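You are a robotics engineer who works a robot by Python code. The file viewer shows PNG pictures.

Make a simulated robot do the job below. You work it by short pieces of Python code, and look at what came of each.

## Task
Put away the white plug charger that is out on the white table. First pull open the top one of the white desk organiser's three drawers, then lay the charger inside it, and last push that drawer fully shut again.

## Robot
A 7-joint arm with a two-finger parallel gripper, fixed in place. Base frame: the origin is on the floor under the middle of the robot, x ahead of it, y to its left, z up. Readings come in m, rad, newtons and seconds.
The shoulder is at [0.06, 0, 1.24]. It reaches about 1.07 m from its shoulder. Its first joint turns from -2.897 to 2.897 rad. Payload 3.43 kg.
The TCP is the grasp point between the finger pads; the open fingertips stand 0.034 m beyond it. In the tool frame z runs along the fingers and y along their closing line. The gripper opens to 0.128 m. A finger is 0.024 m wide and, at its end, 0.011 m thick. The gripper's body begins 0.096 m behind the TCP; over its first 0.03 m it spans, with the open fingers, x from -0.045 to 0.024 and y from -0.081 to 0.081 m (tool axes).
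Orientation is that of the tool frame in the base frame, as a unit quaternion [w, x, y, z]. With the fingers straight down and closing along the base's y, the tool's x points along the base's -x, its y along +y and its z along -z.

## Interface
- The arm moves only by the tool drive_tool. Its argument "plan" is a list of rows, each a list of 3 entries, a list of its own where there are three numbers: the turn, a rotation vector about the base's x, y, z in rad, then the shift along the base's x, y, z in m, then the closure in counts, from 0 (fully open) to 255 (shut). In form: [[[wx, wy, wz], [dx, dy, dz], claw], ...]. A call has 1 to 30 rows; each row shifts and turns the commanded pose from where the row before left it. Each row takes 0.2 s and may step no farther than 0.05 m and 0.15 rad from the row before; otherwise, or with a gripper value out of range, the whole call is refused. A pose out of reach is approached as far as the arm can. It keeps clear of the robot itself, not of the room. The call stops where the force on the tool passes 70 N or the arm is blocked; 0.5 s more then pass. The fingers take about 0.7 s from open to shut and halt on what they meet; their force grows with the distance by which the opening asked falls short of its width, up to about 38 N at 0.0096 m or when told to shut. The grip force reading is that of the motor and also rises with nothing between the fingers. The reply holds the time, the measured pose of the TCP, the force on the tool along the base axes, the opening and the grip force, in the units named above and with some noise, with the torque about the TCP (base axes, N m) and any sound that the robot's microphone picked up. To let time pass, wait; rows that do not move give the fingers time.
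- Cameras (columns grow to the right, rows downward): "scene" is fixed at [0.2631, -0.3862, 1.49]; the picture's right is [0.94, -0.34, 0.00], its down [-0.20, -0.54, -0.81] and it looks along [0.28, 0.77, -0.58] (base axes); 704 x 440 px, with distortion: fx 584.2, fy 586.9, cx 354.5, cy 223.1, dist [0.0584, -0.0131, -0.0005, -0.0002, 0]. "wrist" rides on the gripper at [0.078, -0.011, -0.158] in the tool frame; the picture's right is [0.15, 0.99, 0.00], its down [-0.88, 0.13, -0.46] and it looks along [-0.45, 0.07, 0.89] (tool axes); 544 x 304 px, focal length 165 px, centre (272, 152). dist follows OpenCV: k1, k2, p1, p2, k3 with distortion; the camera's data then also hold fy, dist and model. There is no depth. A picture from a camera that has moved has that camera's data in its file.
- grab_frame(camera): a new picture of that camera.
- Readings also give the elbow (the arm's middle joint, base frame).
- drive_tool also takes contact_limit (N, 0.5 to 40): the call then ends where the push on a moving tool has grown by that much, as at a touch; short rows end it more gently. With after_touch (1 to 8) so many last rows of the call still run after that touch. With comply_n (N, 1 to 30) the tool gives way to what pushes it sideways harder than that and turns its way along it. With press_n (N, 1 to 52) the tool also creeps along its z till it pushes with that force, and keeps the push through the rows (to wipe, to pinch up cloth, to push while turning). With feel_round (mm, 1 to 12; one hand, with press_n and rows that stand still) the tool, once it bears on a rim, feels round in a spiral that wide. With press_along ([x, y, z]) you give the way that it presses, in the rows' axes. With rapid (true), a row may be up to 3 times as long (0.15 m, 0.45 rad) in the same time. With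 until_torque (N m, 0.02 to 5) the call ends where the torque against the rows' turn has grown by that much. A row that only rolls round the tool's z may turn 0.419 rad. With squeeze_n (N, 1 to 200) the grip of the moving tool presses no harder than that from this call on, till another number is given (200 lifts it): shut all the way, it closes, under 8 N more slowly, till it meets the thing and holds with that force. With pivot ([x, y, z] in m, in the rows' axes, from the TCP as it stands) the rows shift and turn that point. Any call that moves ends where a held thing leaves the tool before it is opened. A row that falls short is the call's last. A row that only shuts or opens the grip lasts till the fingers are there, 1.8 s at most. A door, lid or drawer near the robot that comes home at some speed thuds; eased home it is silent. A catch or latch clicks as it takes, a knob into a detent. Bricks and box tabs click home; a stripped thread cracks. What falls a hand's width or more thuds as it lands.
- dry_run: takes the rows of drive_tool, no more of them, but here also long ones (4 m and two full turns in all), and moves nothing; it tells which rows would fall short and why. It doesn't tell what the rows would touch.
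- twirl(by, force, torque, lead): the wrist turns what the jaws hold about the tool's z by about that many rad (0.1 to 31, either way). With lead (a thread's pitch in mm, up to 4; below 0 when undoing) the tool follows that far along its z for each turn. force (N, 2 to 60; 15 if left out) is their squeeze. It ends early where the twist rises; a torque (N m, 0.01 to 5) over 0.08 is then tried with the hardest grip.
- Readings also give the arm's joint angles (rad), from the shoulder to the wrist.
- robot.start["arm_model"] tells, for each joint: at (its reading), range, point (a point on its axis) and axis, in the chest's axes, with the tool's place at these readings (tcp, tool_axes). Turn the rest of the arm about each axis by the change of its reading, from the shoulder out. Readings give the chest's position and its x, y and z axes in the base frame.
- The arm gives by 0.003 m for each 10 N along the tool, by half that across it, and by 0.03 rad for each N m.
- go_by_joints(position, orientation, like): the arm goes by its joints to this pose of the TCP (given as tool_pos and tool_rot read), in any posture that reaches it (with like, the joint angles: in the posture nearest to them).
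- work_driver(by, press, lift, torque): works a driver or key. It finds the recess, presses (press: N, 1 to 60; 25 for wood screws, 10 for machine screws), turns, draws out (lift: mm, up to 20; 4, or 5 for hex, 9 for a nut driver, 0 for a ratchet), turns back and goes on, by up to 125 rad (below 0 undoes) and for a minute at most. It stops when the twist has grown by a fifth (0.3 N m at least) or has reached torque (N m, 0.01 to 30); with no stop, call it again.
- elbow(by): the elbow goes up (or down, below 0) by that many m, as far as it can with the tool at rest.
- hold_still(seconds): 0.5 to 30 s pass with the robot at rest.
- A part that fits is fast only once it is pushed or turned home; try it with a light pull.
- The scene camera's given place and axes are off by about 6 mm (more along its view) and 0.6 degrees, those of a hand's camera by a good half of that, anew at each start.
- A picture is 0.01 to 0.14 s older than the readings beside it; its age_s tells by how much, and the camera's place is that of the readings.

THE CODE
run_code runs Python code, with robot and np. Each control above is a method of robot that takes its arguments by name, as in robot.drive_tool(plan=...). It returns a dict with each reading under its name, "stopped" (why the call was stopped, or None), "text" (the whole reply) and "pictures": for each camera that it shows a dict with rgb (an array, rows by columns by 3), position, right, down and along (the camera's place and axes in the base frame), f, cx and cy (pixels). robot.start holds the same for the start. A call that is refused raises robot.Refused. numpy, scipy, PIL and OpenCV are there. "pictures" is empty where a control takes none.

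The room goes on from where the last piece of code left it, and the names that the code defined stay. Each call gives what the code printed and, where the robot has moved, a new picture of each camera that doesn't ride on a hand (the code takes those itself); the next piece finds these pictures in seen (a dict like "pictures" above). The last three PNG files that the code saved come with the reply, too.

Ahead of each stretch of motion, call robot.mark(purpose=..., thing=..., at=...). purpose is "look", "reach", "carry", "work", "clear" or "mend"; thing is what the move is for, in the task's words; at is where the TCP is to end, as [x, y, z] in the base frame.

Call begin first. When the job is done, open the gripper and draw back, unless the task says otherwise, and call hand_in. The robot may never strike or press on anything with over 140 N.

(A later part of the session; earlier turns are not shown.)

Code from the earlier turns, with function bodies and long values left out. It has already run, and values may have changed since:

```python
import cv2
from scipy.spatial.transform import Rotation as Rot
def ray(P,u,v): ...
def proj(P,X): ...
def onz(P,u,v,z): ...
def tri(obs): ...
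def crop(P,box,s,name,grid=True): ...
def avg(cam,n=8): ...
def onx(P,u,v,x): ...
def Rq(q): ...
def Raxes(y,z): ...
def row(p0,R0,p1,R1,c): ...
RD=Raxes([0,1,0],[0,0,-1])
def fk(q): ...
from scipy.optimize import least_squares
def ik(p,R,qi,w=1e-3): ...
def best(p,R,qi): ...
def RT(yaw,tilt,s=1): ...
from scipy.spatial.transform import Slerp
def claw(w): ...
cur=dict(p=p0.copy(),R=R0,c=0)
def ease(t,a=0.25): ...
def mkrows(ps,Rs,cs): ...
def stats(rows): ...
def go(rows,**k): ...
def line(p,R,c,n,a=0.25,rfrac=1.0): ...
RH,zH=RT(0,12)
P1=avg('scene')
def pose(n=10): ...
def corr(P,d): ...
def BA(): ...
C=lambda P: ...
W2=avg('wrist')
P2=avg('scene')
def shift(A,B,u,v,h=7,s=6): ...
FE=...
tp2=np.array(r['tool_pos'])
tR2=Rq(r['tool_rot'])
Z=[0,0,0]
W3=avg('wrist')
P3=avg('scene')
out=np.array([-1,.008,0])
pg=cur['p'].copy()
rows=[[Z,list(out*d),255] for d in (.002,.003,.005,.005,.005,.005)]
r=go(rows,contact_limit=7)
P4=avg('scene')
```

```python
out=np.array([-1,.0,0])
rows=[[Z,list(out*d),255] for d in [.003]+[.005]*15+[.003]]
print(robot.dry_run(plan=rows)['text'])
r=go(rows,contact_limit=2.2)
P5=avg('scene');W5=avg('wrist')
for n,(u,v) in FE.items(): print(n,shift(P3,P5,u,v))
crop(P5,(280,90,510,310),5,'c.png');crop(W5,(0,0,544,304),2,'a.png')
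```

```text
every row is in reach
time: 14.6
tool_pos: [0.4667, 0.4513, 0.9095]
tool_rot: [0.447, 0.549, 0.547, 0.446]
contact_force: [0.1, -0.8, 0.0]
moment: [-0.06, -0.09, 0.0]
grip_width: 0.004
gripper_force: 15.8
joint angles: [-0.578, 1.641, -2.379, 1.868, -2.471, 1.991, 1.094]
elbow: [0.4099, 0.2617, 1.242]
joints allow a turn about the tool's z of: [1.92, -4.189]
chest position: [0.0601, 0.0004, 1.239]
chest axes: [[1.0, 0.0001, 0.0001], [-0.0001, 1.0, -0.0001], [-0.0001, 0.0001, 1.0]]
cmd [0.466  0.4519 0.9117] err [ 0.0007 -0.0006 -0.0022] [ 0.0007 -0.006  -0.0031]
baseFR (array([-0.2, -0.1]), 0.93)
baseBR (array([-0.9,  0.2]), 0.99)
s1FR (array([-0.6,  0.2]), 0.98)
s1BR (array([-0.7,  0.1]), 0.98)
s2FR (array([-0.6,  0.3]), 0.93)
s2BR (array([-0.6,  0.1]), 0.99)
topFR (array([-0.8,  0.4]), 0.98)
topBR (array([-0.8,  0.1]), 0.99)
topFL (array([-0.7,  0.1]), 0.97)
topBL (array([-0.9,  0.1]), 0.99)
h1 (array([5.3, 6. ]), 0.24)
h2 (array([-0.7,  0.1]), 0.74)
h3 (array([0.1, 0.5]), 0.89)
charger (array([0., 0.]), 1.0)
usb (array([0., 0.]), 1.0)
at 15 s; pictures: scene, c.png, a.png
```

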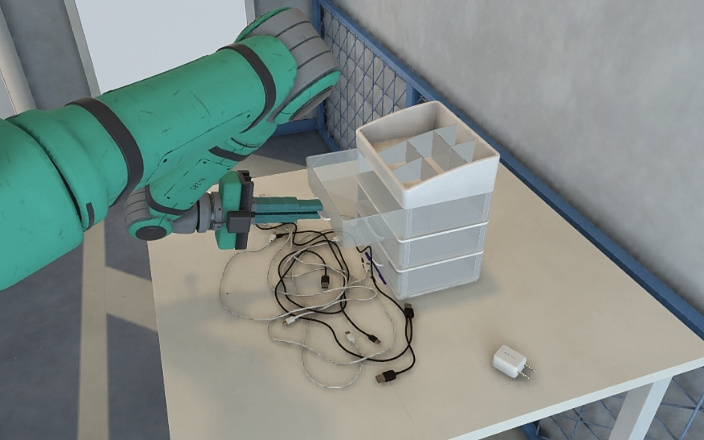

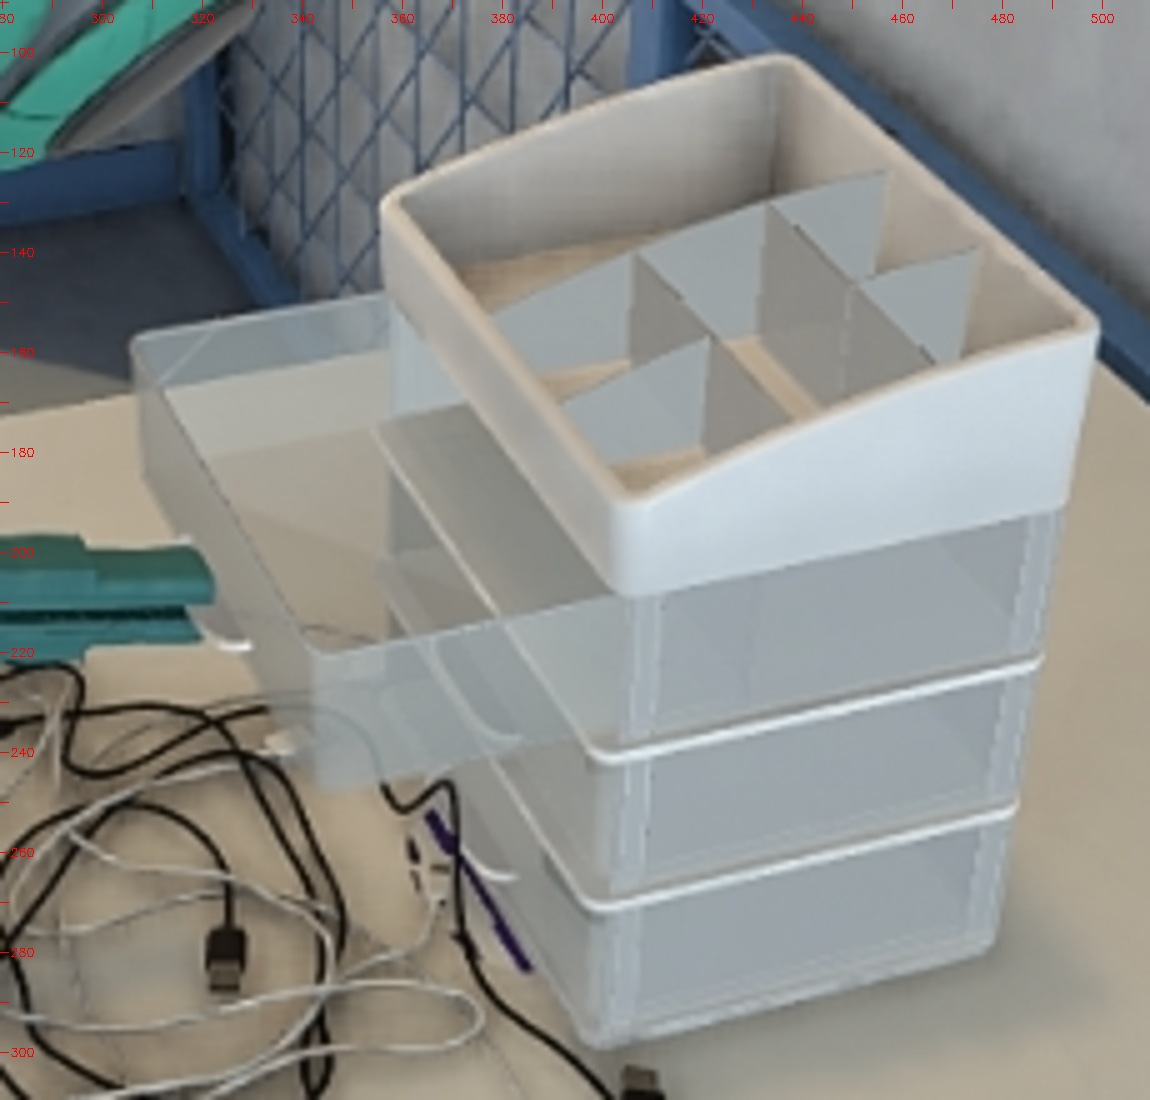

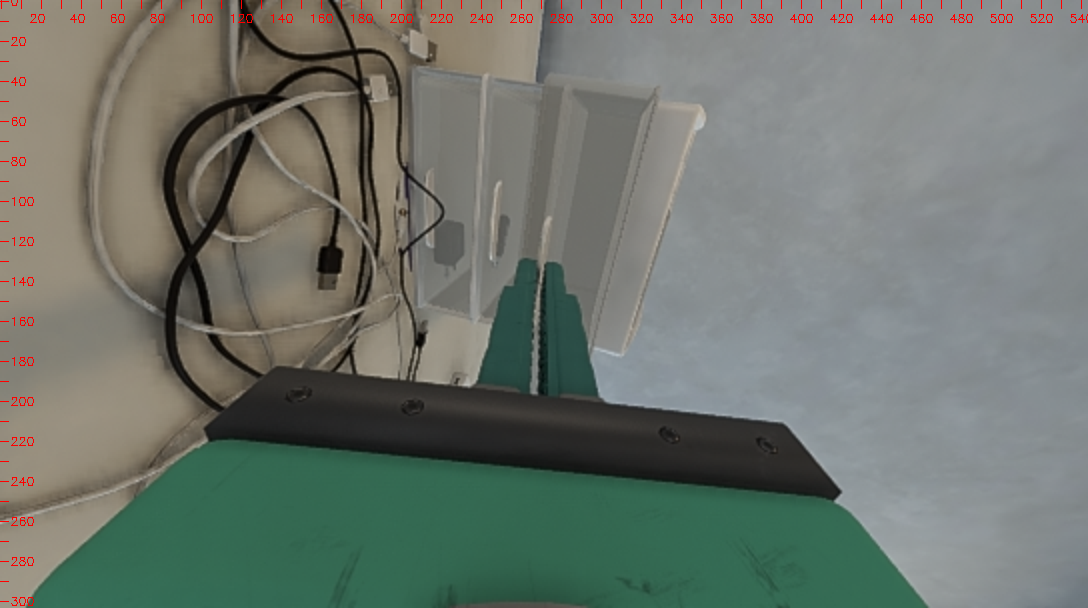

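```python
S=C(P5)
print('drawer FL top',tri([(S,306,158),(C(W5),329,43.5)]))
for z in (.948,.951): print([onz(S,u,v,z) for u,v in [(305.8,159),(309,156),(356,148.5),(341.5,219),(345,220.7),(403,209)]])
print('tray front top',tri([(S,356.5,130.5),(C(W5),349,52)]),tri([(S,403.5,189),(C(W5),310,176.5)]))
# charger: fit rounded box to its silhouette
sil=np.array([(503.5,344.3),(510,347.8),(517,351.8),(524,355.8),(526.2,359),(525,364),(522,369),(517.5,374.8),(514,377.5),(508,375),(500,370.3),(493,366),(492,362),(493,356),(497,350.5),(501,346)])
from scipy.spatial import ConvexHull
dirs=np.array([[np.cos(a)*np.cos(b),np.sin(a)*np.cos(b),np.sin(b)] for a in np.linspace(0,2*np.pi,24,endpoint=False) for b in np.linspace(-np.pi/2,np.pi/2,9)])
def boxpts(x,rr=.004,zt=.750):
    cx,cy,a,L,Wd,H=x
    c=np.array([[i*(L/2-rr),j*(Wd/2-rr),k*(H/2-rr)] for i in(-1,1) for j in(-1,1) for k in(-1,1)])
    p=(c[:,None]+rr*dirs[None]).reshape(-1,3)
    return Rot.from_euler('z',a).apply(p)+[cx,cy,zt+H/2]
def silres(P,pts,s):
    h=ConvexHull(proj(P,pts));return (s@h.equations[:,:2].T+h.equations[:,2]).max(1)
f=least_squares(lambda x:silres(S,boxpts(x),sil),[.712,.13,np.radians(-62),.042,.032,.028],x_scale=[.01,.01,.2,.01,.01,.01])
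print(f.x,np.degrees(f.x[2]),np.abs(f.fun).max());cb=f.x
print('prongs',[onz(S,u,v,.750+cb[5]/2) for u,v in [(518.5,371.3),(528.3,378),(524.3,364),(534.5,370.7)]])
```

```text
drawer FL top (array([0.5071, 0.5603, 0.9478]), [0.0, 0.0])
[array([0.5057, 0.5565, 0.948 ]), array([0.5146, 0.5656, 0.948 ]), array([0.609 , 0.5633, 0.948 ]), array([0.5056, 0.3477, 0.948 ]), array([0.5093, 0.3413, 0.948 ]), array([0.6106, 0.3402, 0.948 ])]
[array([0.5043, 0.5513, 0.951 ]), array([0.5132, 0.5603, 0.951 ]), array([0.6071, 0.558 , 0.951 ]), array([0.5042, 0.3436, 0.951 ]), array([0.508 , 0.3372, 0.951 ]), array([0.6086, 0.3362, 0.951 ])]
tray front top (array([0.6112, 0.5679, 0.985 ]), [0.0011, 0.0011]) (array([0.6099, 0.3414, 0.986 ]), [0.0003, 0.0003])
[ 0.7136  0.1333 -1.0681  0.043   0.0342  0.0252] -61.19903562794497 0.30311712190950857
prongs [array([0.7168, 0.11  , 0.7626]), array([0.7237, 0.0937, 0.7626]), array([0.7337, 0.1196, 0.7626]), array([0.7411, 0.1028, 0.7626])]
at 15 s; pictures: none, as the robot has not moved
```

```python
robot.mark(purpose='clear',thing='top drawer handle',at=[.44,.45,.917])
r=go([[Z,Z,claw(.018)]])
P6=avg('scene');W6=avg('wrist')
print(shift(P5,P6,326,218,5),shift(P5,P6,308,159),shift(P5,P6,404,189))
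crop(W6,(210,80,330,190),7,'b.png')
def bez(Pts,s):
    Pts=np.array(Pts,float)
    while len(Pts)>1: Pts=Pts[:-1]*(1-s)+Pts[1:]*s
    return Pts[0]
from scipy.interpolate import BSpline
def curve(Pts,k=3):
    Pts=np.array(Pts,float);n=len(Pts);k=min(k,n-1)
    t=np.r_[np.zeros(k),np.linspace(0,1,n-k+1),np.ones(k)]
    X=BSpline(t,Pts,k)(np.linspace(0,1,800));L=np.r_[0,np.cumsum(np.linalg.norm(np.diff(X,axis=0),axis=1))]
    return (lambda s:np.array([np.interp(s*L[-1],L,X[:,i]) for i in range(3)])),L[-1]
def path(Pts,R,c,n,a=.3,rw=(0,1),cw=(0,1)):
    f,L=curve([cur['p']]+list(Pts));t=np.arange(1,n+1)/n
    sl=Slerp([0,1],Rot.concatenate([cur['R'],R]))
    sr=np.clip(ease((t-rw[0])/(rw[1]-rw[0]),.25),0,1);sc=np.clip((t-cw[0])/(cw[1]-cw[0]),0,1)
    ps=[f(s) for s in ease(t,a)];Rs=[sl(x) for x in sr]
    return mkrows(ps,Rs,cur['c']+(c-cur['c'])*sc),ps,Rs
ya=np.radians(-62.3+90);RC=Raxes([np.cos(ya),np.sin(ya),0],[0,0,-1])
preC=np.array([.7136,.1333,.845])
rows,ps,Rs=path([[.435,.452,.918],[.42,.44,.925],[.43,.28,.95],[.62,.14,.93],[.7136,.1333,.89],preC],RC,claw(.062),24,.3,(.14,.88),(.3,.7))
print(stats(rows),robot.dry_run(plan=rows)['text'])
for p,R in zip(ps,Rs): print(p,p+R.apply([0,0,.034]),p+R.apply([.1,0,-.14]),p+R.apply([.024,.081,-.096]))
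```

```text
time: 15.5
tool_pos: [0.4663, 0.4525, 0.9108]
tool_rot: [0.447, 0.549, 0.547, 0.446]
contact_force: [0.4, -0.4, -0.6]
mean force: [-0.07, -0.12, -0.33]
moment: [0.03, 0.01, 0.0]
grip_width: 0.018
gripper_force: 0.1
joint angles: [-0.578, 1.641, -2.379, 1.868, -2.471, 1.991, 1.094]
elbow: [0.4098, 0.26, 1.2419]
joints allow a turn about the tool's z of: [1.92, -4.189]
chest position: [0.0593, 0.0014, 1.2398]
chest axes: [[1.0, -0.0017, 0.0], [0.0017, 1.0, -0.0001], [0.0, 0.0001, 1.0]]
cmd [0.466  0.4519 0.9117] err [ 0.0003  0.0006 -0.0009] [ 0.0007 -0.006  -0.0031]
(array([ 0.1, -0.1]), 0.99) (array([0., 0.]), 1.0) (array([0., 0.]), 1.0)
(24, np.float64(0.10748147698983139), np.float64(0.03258494022636357)) every row is in reach
[0.4638 0.4519 0.9122] [0.497  0.4519 0.9051] [0.3268 0.5519 0.9413] [0.3867 0.4759 1.0113]
[0.4571 0.4517 0.9136] [0.4904 0.4517 0.9065] [0.3202 0.5517 0.9427] [0.3801 0.4757 1.0128]
[0.4462 0.4504 0.9162] [0.4795 0.4504 0.9091] [0.3093 0.5504 0.9453] [0.3692 0.4744 1.0153]
[0.433  0.4434 0.9205] [0.4662 0.4435 0.9133] [0.2961 0.5433 0.9501] [0.3564 0.4674 1.02  ]
[0.4263 0.4251 0.9256] [0.4593 0.4254 0.9175] [0.2894 0.5241 0.9581] [0.3521 0.4492 1.0269]
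[0.4249 0.4008 0.9303] [0.4575 0.4014 0.9207] [0.2883 0.4981 0.9683] [0.3553 0.425  1.0348]
[0.427  0.3718 0.9349] [0.4588 0.3729 0.923 ] [0.2912 0.467  0.9809] [0.3644 0.3965 1.0437]
[0.4337 0.3403 0.9388] [0.4642 0.342  0.924 ] [0.3    0.4328 0.9951] [0.3807 0.3658 1.0524]
[0.4451 0.3099 0.9414] [0.4739 0.3121 0.9235] [0.3148 0.3999 1.0087] [0.4029 0.3368 1.0591]
[0.4612 0.2816 0.9425] [0.488  0.2842 0.9218] [0.3354 0.3695 1.0204] [0.43   0.3104 1.0632]
[0.4813 0.256  0.9422] [0.5059 0.2589 0.9188] [0.3613 0.3423 1.0302] [0.4615 0.2871 1.0647]
[0.5043 0.2329 0.9407] [0.5262 0.2359 0.9149] [0.3909 0.3179 1.0383] [0.4957 0.2666 1.0637]
[0.5291 0.212  0.9381] [0.5483 0.2149 0.9101] [0.4234 0.2962 1.0446] [0.5318 0.2486 1.0606]
[0.5554 0.1931 0.9344] [0.5716 0.1959 0.9046] [0.4582 0.2769 1.049 ] [0.5691 0.233  1.0551]
[0.5829 0.1763 0.9296] [0.596  0.1787 0.8983] [0.495  0.2602 1.0514] [0.6073 0.2197 1.0474]
[0.6114 0.1618 0.9234] [0.6212 0.1638 0.8909] [0.5334 0.2462 1.0514] [0.646  0.2089 1.0372]
[0.6406 0.1501 0.9153] [0.6471 0.1515 0.882 ] [0.573  0.2355 1.0485] [0.6847 0.2011 1.024 ]
[0.667  0.142  0.9051] [0.6707 0.1429 0.8713] [0.6082 0.2286 1.0417] [0.7185 0.1963 1.0088]
[0.688  0.1371 0.8928] [0.6897 0.1376 0.8588] [0.6358 0.2247 1.0314] [0.7445 0.1939 0.9925]
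[0.7024 0.1346 0.8787] [0.7029 0.1348 0.8447] [0.6543 0.2229 1.0183] [0.7619 0.1929 0.9758]
[0.7101 0.1336 0.8649] [0.7101 0.1336 0.8309] [0.6636 0.2222 1.0049] [0.7706 0.1925 0.961 ]
[0.7129 0.1334 0.854 ] [0.7129 0.1334 0.82  ] [0.6665 0.2219 0.994 ] [0.7735 0.1923 0.95  ]
[0.7136 0.1333 0.8473] [0.7136 0.1333 0.8133] [0.6671 0.2218 0.9873] [0.7741 0.1922 0.9433]
[0.7136 0.1333 0.845 ] [0.7136 0.1333 0.811 ] [0.6671 0.2218 0.985 ] [0.7742 0.1922 0.941 ]
at 16 s; pictures: scene, b.png
```

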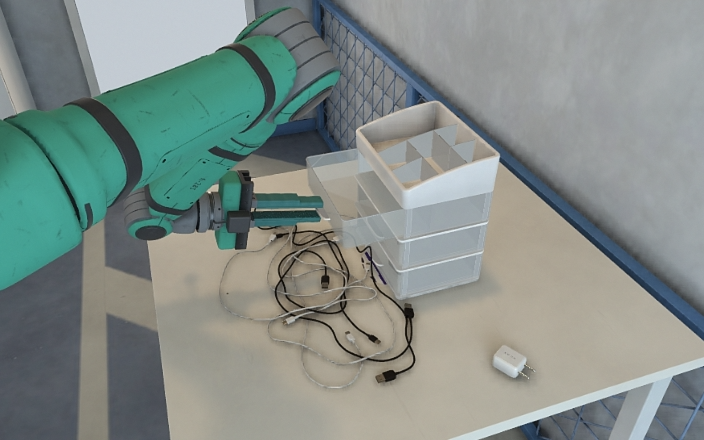

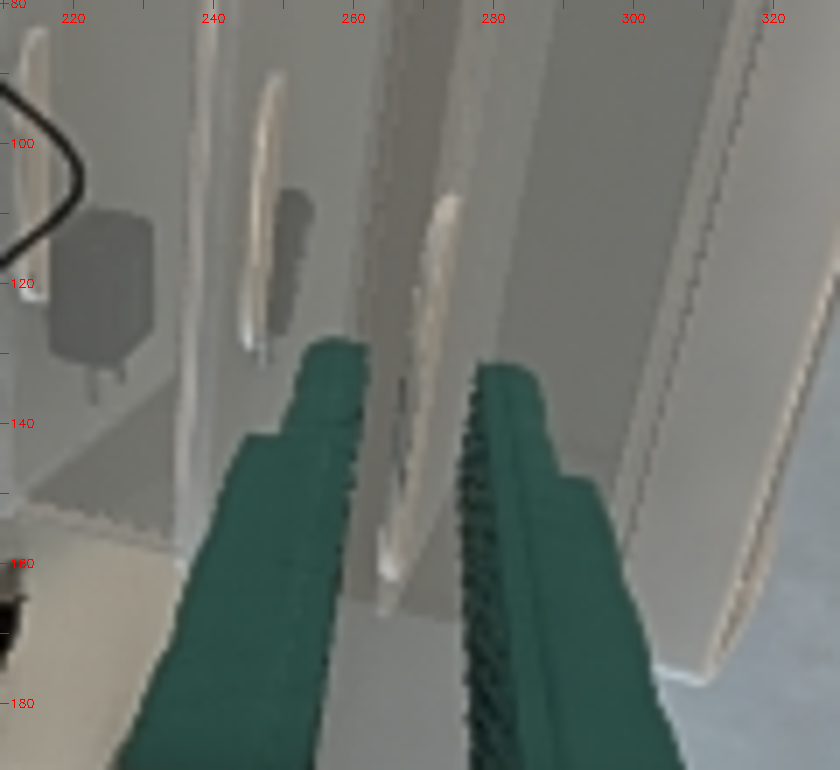

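```python
rows,ps,Rs=path([[.435,.452,.918],[.42,.44,.925],[.43,.28,.95],[.62,.14,.93],[.7136,.1333,.89],preC],RC,claw(.060),24,.3,(.08,.88),(.3,.7))
t=robot.dry_run(plan=rows)['text'];print(stats(rows),t);assert 'every row' in t
robot.mark(purpose='reach',thing='white plug charger',at=[.7136,.1333,.789])
r=go(rows)
P7=avg('scene');W7=avg('wrist')
crop(W7,(0,0,544,304),2,'a.png');crop(W7,(215,80,325,180),9,'b.png');crop(P7,(440,260,580,400),7,'c.png')
```

```text
(24, np.float64(0.09942036621559386), np.float64(0.03258494022636357)) every row is in reach
time: 20.8
tool_pos: [0.7143, 0.134, 0.8429]
tool_rot: [0.0, 0.516, 0.856, -0.001]
contact_force: [-0.3, -0.6, 0.1]
moment: [0.0, 0.02, 0.01]
grip_width: 0.0605
gripper_force: 0.1
joint angles: [0.375, 1.651, -2.049, 1.386, -1.389, 1.122, -1.11]
elbow: [0.4788, -0.128, 1.256]
joints allow a turn about the tool's z of: [4.189, -1.92]
chest position: [0.0611, 0.0009, 1.2397]
chest axes: [[1.0, -0.0005, 0.0], [0.0005, 1.0, 0.0], [0.0, 0.0, 1.0]]
cmd [0.7136 0.1333 0.845 ] err [ 0.0007  0.0007 -0.0021] [-0.0017  0.001   0.0024]
at 21 s; pictures: scene, a.png, b.png, c.png
```

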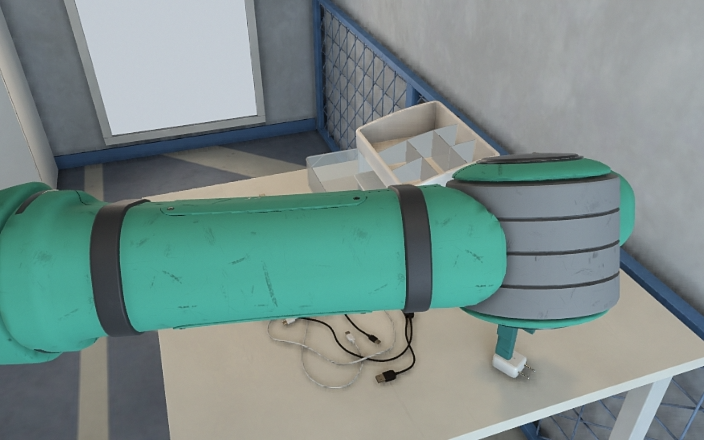

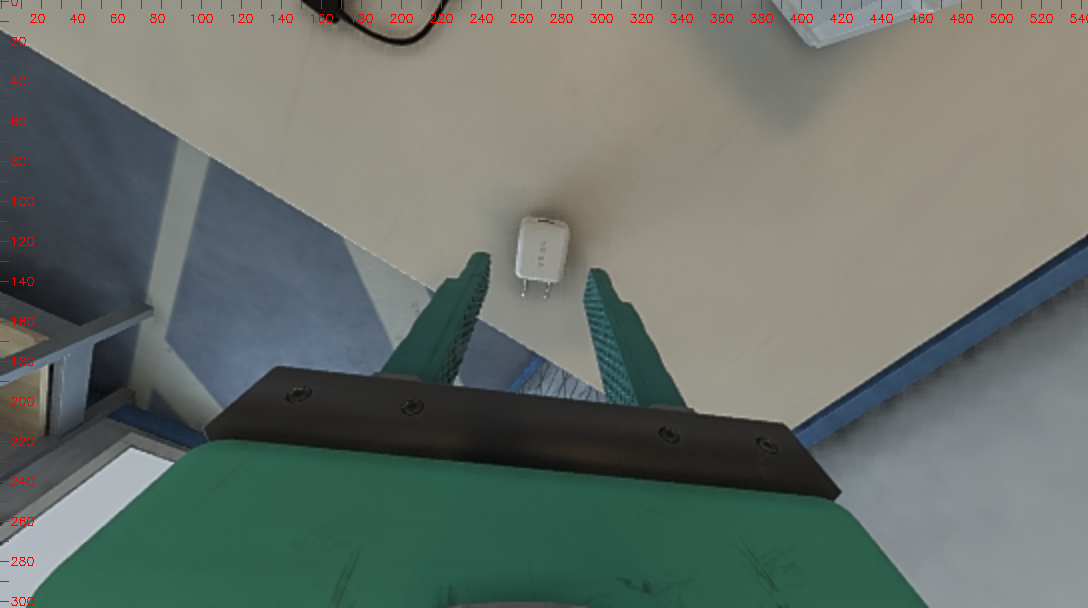

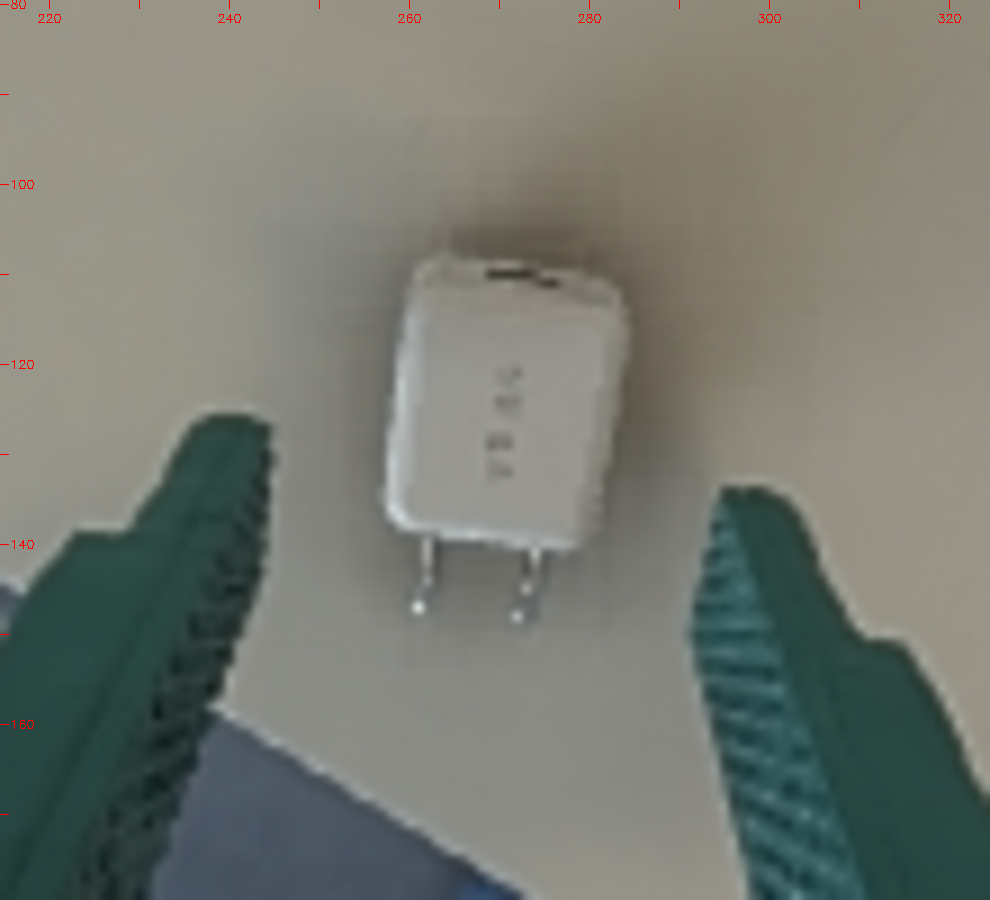

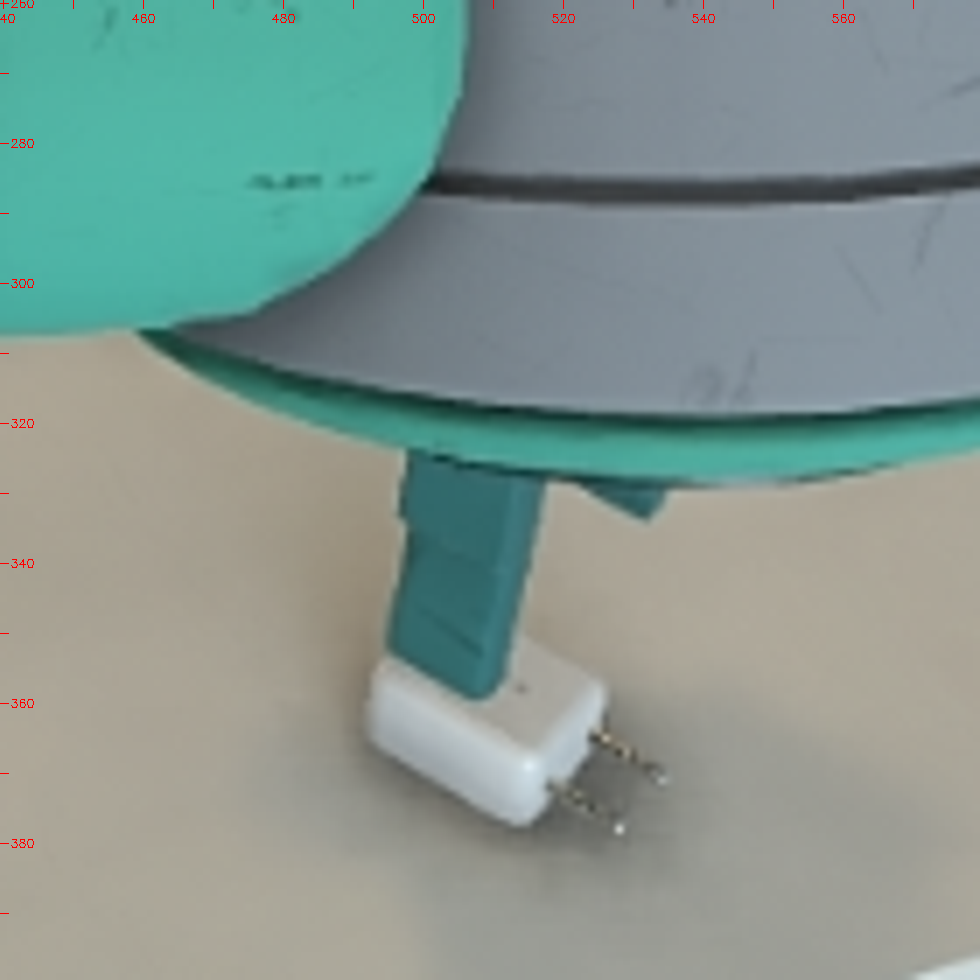

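```python
silw=np.array([(263,108),(271,108.5),(280,109.6),(283.8,113),(284,119),(282.7,128),(281.5,137),(278,140.5),(269,139.7),(260,138.5),(257.3,135),(258,126),(259.3,117),(260.3,110.5)])
f=least_squares(lambda x:np.r_[silres(S,boxpts(x[:6],zt=x[6]),sil),silres(C(W7),boxpts(x[:6],zt=x[6]),silw)],np.r_[cb,.75],x_scale=[.01,.01,.2,.01,.01,.01,.01])
print(f.x,np.degrees(f.x[2]),np.abs(f.fun).max())
print(tri([(S,528.2,377.8),(C(W7),261,147)]),tri([(S,534.2,370.5),(C(W7),272,148)]),tri([(S,509.5,355),(C(W7),270.5,126.5)]))
print(onz(C(W7),270.5,126.3,.775))
```

```text
[ 0.7164  0.1362 -1.051   0.0436  0.0364  0.0235  0.7469] -60.21929754535819 0.5330345195476553
(array([0.7262, 0.0959, 0.7597]), [0.0005, 0.0005]) (array([0.7424, 0.105 , 0.76  ]), [0.0002, 0.0002]) (array([0.7159, 0.1367, 0.772 ]), [0.0001, 0.0001])
[0.7152 0.1377 0.775 ]
at 21 s; pictures: none, as the robot has not moved
```

```python
ya=np.radians(-60.8+90);RC=Raxes([np.cos(ya),np.sin(ya),0],[0,0,-1])
gC=np.array([.7155,.1358,.7885])
rows=line(gC,RC,claw(.054),6,.35)+[[Z,Z,claw(.054)],[Z,Z,255]]
robot.mark(purpose='reach',thing='white plug charger',at=list(map(float,gC)))
r=go(rows,squeeze_n=20)
W8=avg('wrist');P8=avg('scene');r8=r
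crop(W8,(205,90,335,200),8,'b.png');crop(P8,(440,280,580,410),6,'c.png')
```

```text
time: 23.6
tool_pos: [0.7163, 0.1359, 0.788]
tool_rot: [-0.002, 0.508, 0.862, 0.003]
contact_force: [-0.6, 0.4, -0.6]
mean force: [0.04, -0.04, 0.14]
moment: [0.01, 0.04, -0.02]
grip_width: 0.0352
gripper_force: 17.4
joint angles: [0.349, 1.566, -2.084, 1.316, -1.431, 1.07, -1.145]
elbow: [0.4828, -0.1147, 1.2193]
joints allow a turn about the tool's z of: [4.189, -1.745]
chest position: [0.0612, 0.001, 1.2397]
chest axes: [[1.0, 0.0, 0.0], [0.0, 1.0, 0.0], [0.0, 0.0, 1.0]]
cmd [0.7155 0.1358 0.7885] err [ 0.0008  0.0001 -0.0005] [ 0.0072  0.0004 -0.0039]
at 24 s; pictures: scene, b.png, c.png
```

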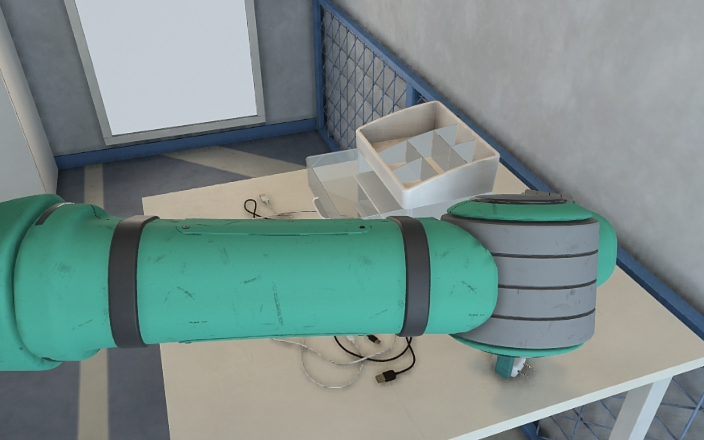

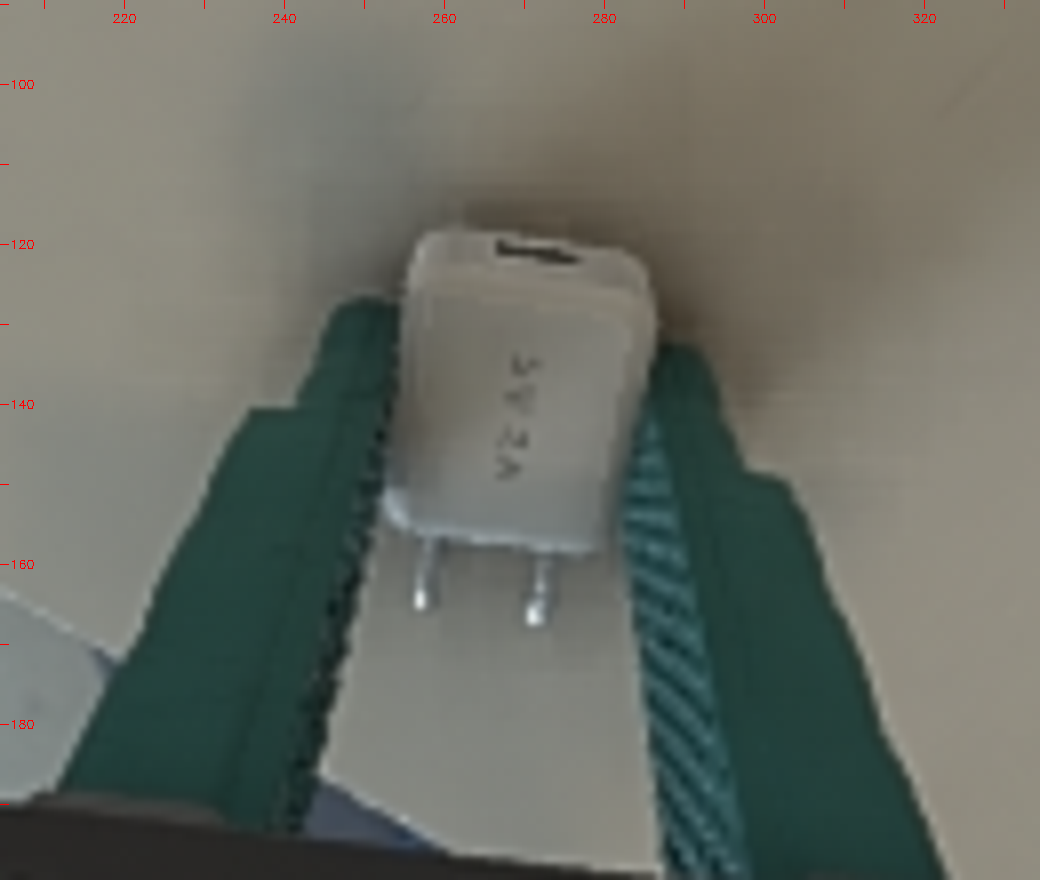

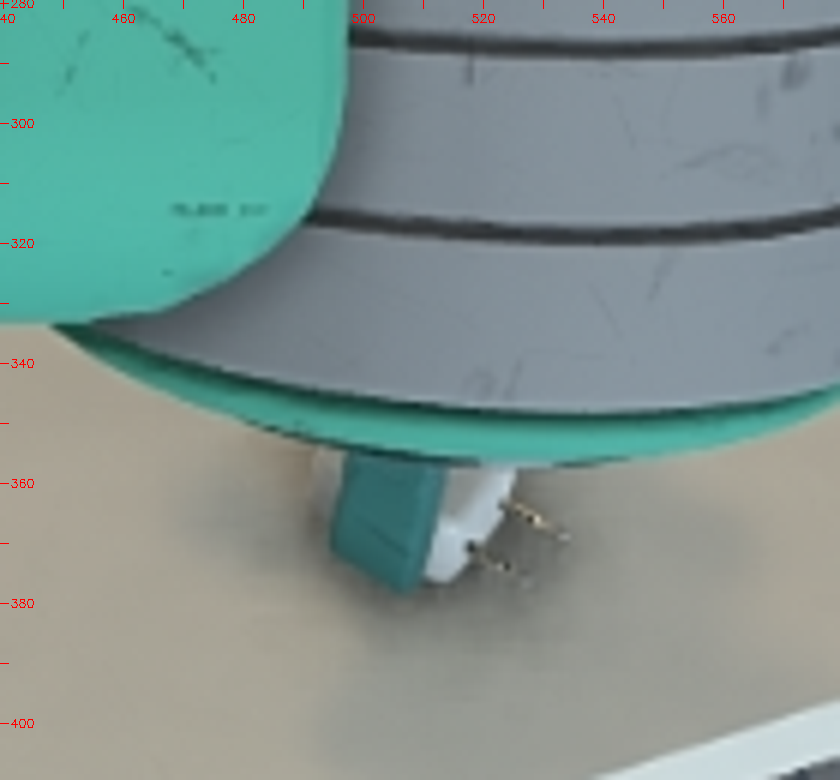

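```python
aD=np.array([.546,.445,1.005])
rows,ps,Rs=path([[.7155,.136,.86],[.68,.15,.97],[.55,.24,1.04],[.543,.36,1.048],[.546,.445,1.045],aD],RD,255,22,.3,(.15,.75))
t=robot.dry_run(plan=rows)['text'];print(stats(rows),t);assert 'every row' in t
def boxd(p,lo,hi): return np.linalg.norm(np.maximum(0,np.maximum(np.array(lo)-p,p-np.array(hi))),axis=-1).min()
hp=np.array([[x,y,z] for x in(-.04,.022) for y in(-.03,.03) for z in(.041,0)]+[[x,y,-.096] for x in(-.045,.024) for y in(-.081,.081)]+[[.11,y,-.13] for y in(-.05,.04)])
cl=[(boxd(p+R.apply(hp),[.603,.333,.75],[.78,.57,1.025]),boxd(p+R.apply(hp),[.505,.338,.88],[.61,.566,.95])) for p,R in zip(ps,Rs)]
print(np.array(cl).T);assert np.min(cl)>.012
robot.mark(purpose='carry',thing='white plug charger',at=[.546,.445,.931])
r=go(rows)
P9=avg('scene');W9=avg('wrist')
crop(W9,(100,0,444,230),3,'a.png');crop(P9,(280,90,510,310),5,'c.png')
```

```text
(22, np.float64(0.10718789749621771), np.float64(0.03618587022859513)) every row is in reach
[[0.0817 0.0816 0.0813 0.0807 0.0798 0.0784 0.0791 0.0885 0.0924 0.0898
  0.0877 0.0735 0.0481 0.0142 0.0162 0.018  0.018  0.0176 0.0172 0.017
  0.017  0.017 ]
 [0.1226 0.1225 0.1218 0.1202 0.1192 0.1219 0.1319 0.1489 0.1346 0.1125
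  0.0944 0.0769 0.0604 0.0517 0.0541 0.055  0.0538 0.0482 0.0371 0.0249
  0.0167 0.014 ]]
time: 28.5
tool_pos: [0.5458, 0.4456, 1.0042]
tool_rot: [-0.001, 0.0, 1.0, 0.002]
contact_force: [-0.2, -0.8, -1.6]
moment: [0.0, 0.0, -0.02]
grip_width: 0.0353
gripper_force: 16.9
joint angles: [-0.063, 1.772, -1.78, 1.489, -1.347, 1.379, -1.628]
elbow: [0.4845, 0.0662, 1.3175]
joints allow a turn about the tool's z of: [4.014, -1.396]
chest position: [0.0575, -0.0003, 1.2402]
chest axes: [[1.0, 0.0018, 0.0001], [-0.0018, 1.0, -0.0001], [-0.0001, 0.0001, 1.0]]
cmd [0.546 0.445 1.005] err [-0.0002  0.0006 -0.0008] [ 0.004  0.002 -0.   ]
at 28 s; pictures: scene, a.png, c.png
```

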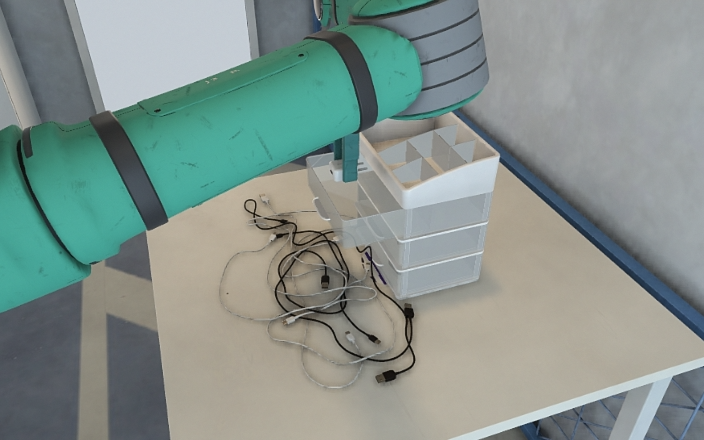

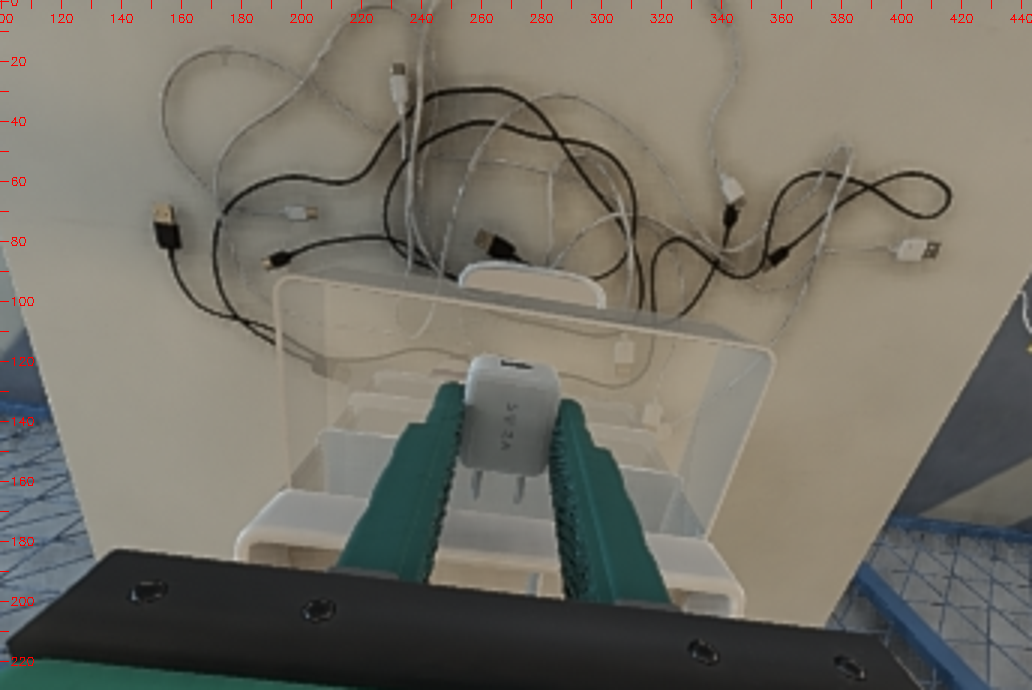

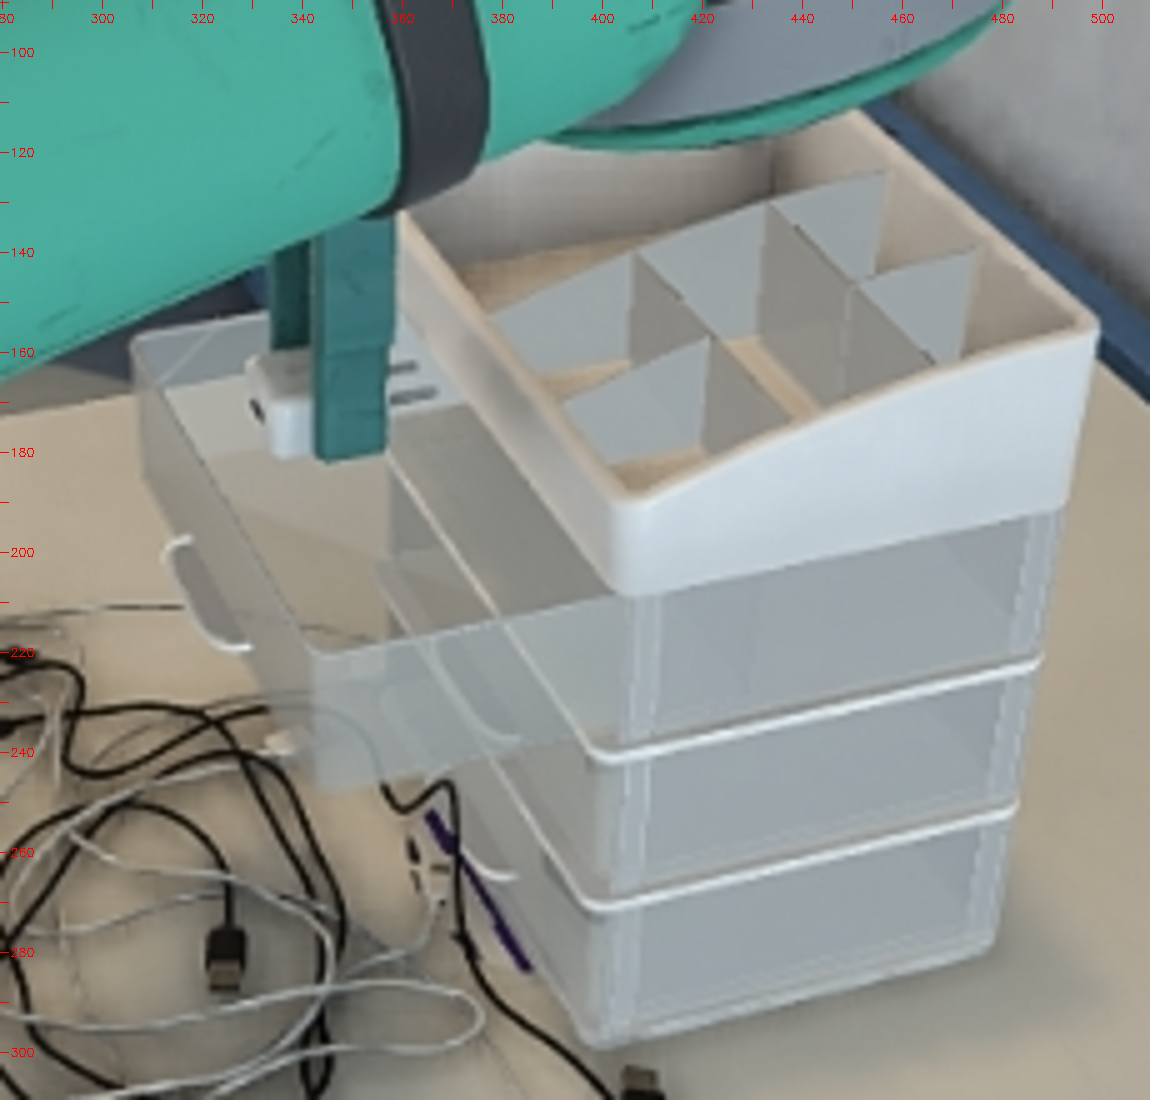

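```python
Wc=C(W9)
fw=onz(Wc,275,101.5,.948);tr=onz(Wc,265,180,.985)
print('front wall',fw,'tray',tr,onz(Wc,265,170.5,.951),'tab',onz(Wc,278,88.5,.904),'prong',tri([(C(P9),367,167.8),(Wc,258.5,166)]))
print('drawer bottom corner',onx(S,344.5,247.5,.511))
assert fw[0]<.514 and tr[0]>.597
ds=[.003]+[.005]*12+[.003,.002,.0015]+[.001]*8
print(sum(ds))
rows=[[Z,[0,0,-d],255] for d in ds]
r=go(rows,contact_limit=1.6)
P10=avg('scene');W10=avg('wrist')
for n,(u,v) in list(FE.items())[:8]: print(n,shift(P9,P10,u,v))
print(shift(P9,P10,326,218,5),shift(W9,W10,269,140,14))
crop(W10,(100,0,444,230),3,'a.png');crop(P10,(280,90,510,310),5,'c.png')
```

```text
front wall [0.5028 0.4482 0.948 ] tray [0.5988 0.4489 0.985 ] [0.6064 0.4489 0.951 ] tab [0.4913 0.4519 0.904 ] prong (array([0.5833, 0.438 , 0.9779]), [0.0005, 0.0005])
drawer bottom corner [0.511  0.3504 0.8866]
0.0775
time: 33.4
tool_pos: [0.5439, 0.4452, 0.9305]
tool_rot: [-0.002, 0.0, 1.0, 0.001]
contact_force: [0.1, 0.7, 0.3]
moment: [-0.03, 0.03, -0.01]
grip_width: 0.0353
gripper_force: 17.4
joint angles: [-0.079, 1.682, -1.85, 1.48, -1.428, 1.304, -1.616]
elbow: [0.4888, 0.0756, 1.274]
joints allow a turn about the tool's z of: [4.712, -1.396]
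chest position: [0.0577, -0.0003, 1.2402]
chest axes: [[1.0, 0.0013, 0.0001], [-0.0013, 1.0, -0.0001], [-0.0001, 0.0001, 1.0]]
stopped in row 22: the force on the tool changed by as much as was asked; the commanded pose now lies on the row's line, as far along as the tool got
cmd [0.5439 0.4452 0.9305] err [0. 0. 0.] [0. 0. 0.]
baseFR (array([0.1, 0. ]), 1.0)
baseBR (array([0., 0.]), 1.0)
s1FR (array([0., 0.]), 1.0)
s1BR (array([0., 0.]), 1.0)
s2FR (array([0., 0.]), 1.0)
s2BR (array([0., 0.]), 1.0)
topFR (array([0. , 0.1]), 0.99)
topBR (array([0., 0.]), 1.0)
(array([0.1, 0. ]), 1.0) (array([0.1, 0. ]), 0.99)
at 33 s; pictures: scene, a.png, c.png
```

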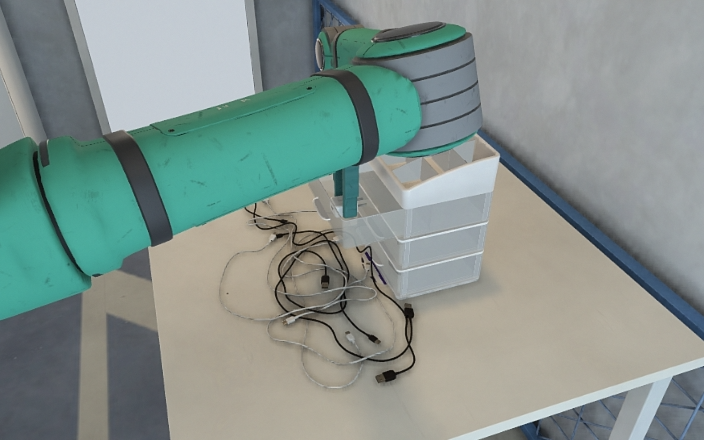

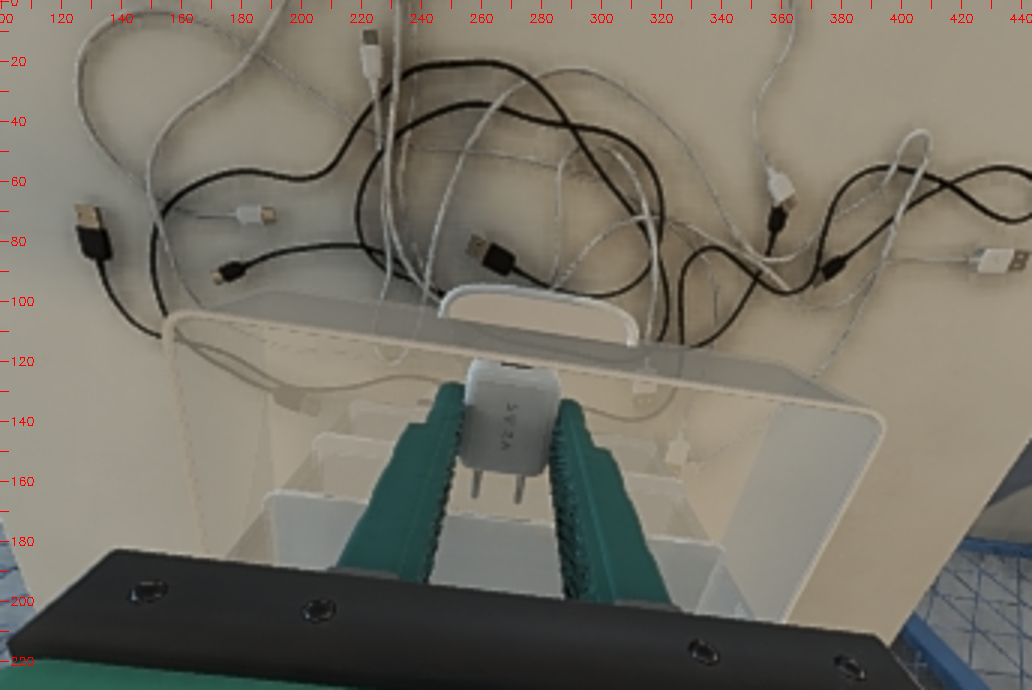

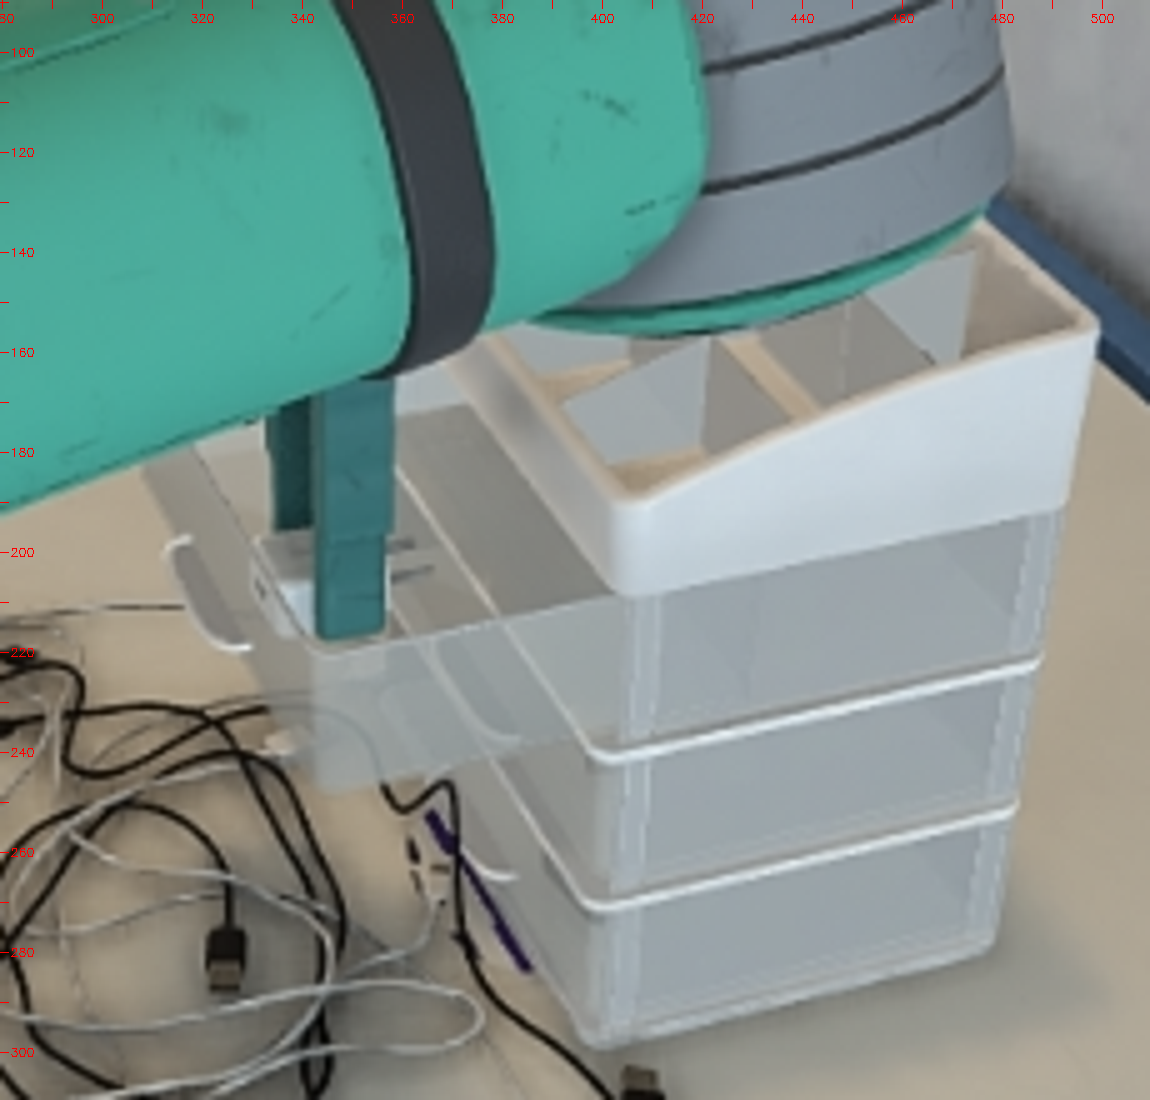

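```python
cur['p']=np.array([.546,.445,.9305]);cur['R']=RD
a=np.radians(35);RP=Raxes([0,1,0],[np.sin(a),0,-np.cos(a)])
pP=np.array([.458,.452,.950])
robot.mark(purpose='clear',thing='white plug charger',at=[.54,.445,1.0])
r=go([[Z,Z,claw(.052)]])
rows,ps,Rs=path([[.546,.445,.975],[.543,.446,1.02],[.49,.449,1.028],[.447,.452,1.005],[.447,.452,.962],pP],RP,claw(.052),14,.3,(.3,.95))
t=robot.dry_run(plan=rows)['text'];print(stats(rows),t);assert 'every row' in t
fp=np.array([[x,y,z] for x in(-.012,0,.012) for y in(-.03,.03) for z in(.034,.02,0)]+[[x,y,-.096] for x in(-.045,.024) for y in(-.081,.081)])
cl=[(boxd(p+R.apply(fp),[.598,.333,.75],[.78,.57,1.025]),boxd(p+R.apply(fp),[.502,.338,.88],[.509,.566,.95])) for p,R in zip(ps,Rs)]
print(np.array(cl).T);assert np.min(cl)>.012
robot.mark(purpose='reach',thing='front of the top drawer',at=list(map(float,pP)))
r=go(rows)
P11=avg('scene');W11=avg('wrist')
for n,(u,v) in list(FE.items())[:8]: print(n,shift(P9,P11,u,v))
print(shift(P9,P11,326,218,5))
crop(W11,(100,0,444,230),3,'a.png');crop(P11,(260,90,510,310),5,'c.png')
```

```text
time: 33.9
tool_pos: [0.5454, 0.4446, 0.9306]
tool_rot: [-0.002, 0.001, 1.0, 0.001]
contact_force: [-0.3, 0.0, 0.9]
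mean force: [0.05, 0.28, 0.33]
moment: [0.0, 0.0, 0.04]
grip_width: 0.0519
gripper_force: 0.0
joint angles: [-0.079, 1.681, -1.85, 1.48, -1.428, 1.304, -1.616]
elbow: [0.4884, 0.0735, 1.2781]
joints allow a turn about the tool's z of: [4.712, -1.396]
chest position: [0.0603, 0.0002, 1.2398]
chest axes: [[1.0, 0.0001, 0.0001], [-0.0001, 1.0, -0.0001], [-0.0001, 0.0001, 1.0]]
cmd [0.546  0.445  0.9305] err [-0.0006 -0.0004  0.0001] [ 0.002  0.004 -0.002]
(14, np.float64(0.08950406420483753), np.float64(0.02301581180328284)) every row is in reach
[[0.0082 0.0144 0.0273 0.0412 0.0444 0.0551 0.0739 0.094  0.1118 0.1216
  0.1217 0.1172 0.1125 0.1107]
 [0.025  0.025  0.0248 0.0238 0.0243 0.033  0.0381 0.0394 0.0361 0.0299
  0.0257 0.0212 0.0165 0.0147]]
Traceback (most recent call last):
  File "code24", line 11, in <module>
    print(np.array(cl).T);assert np.min(cl)>.012
                                 ^^^^^^^^^^^^^^^
AssertionError
at 34 s; pictures: scene
```

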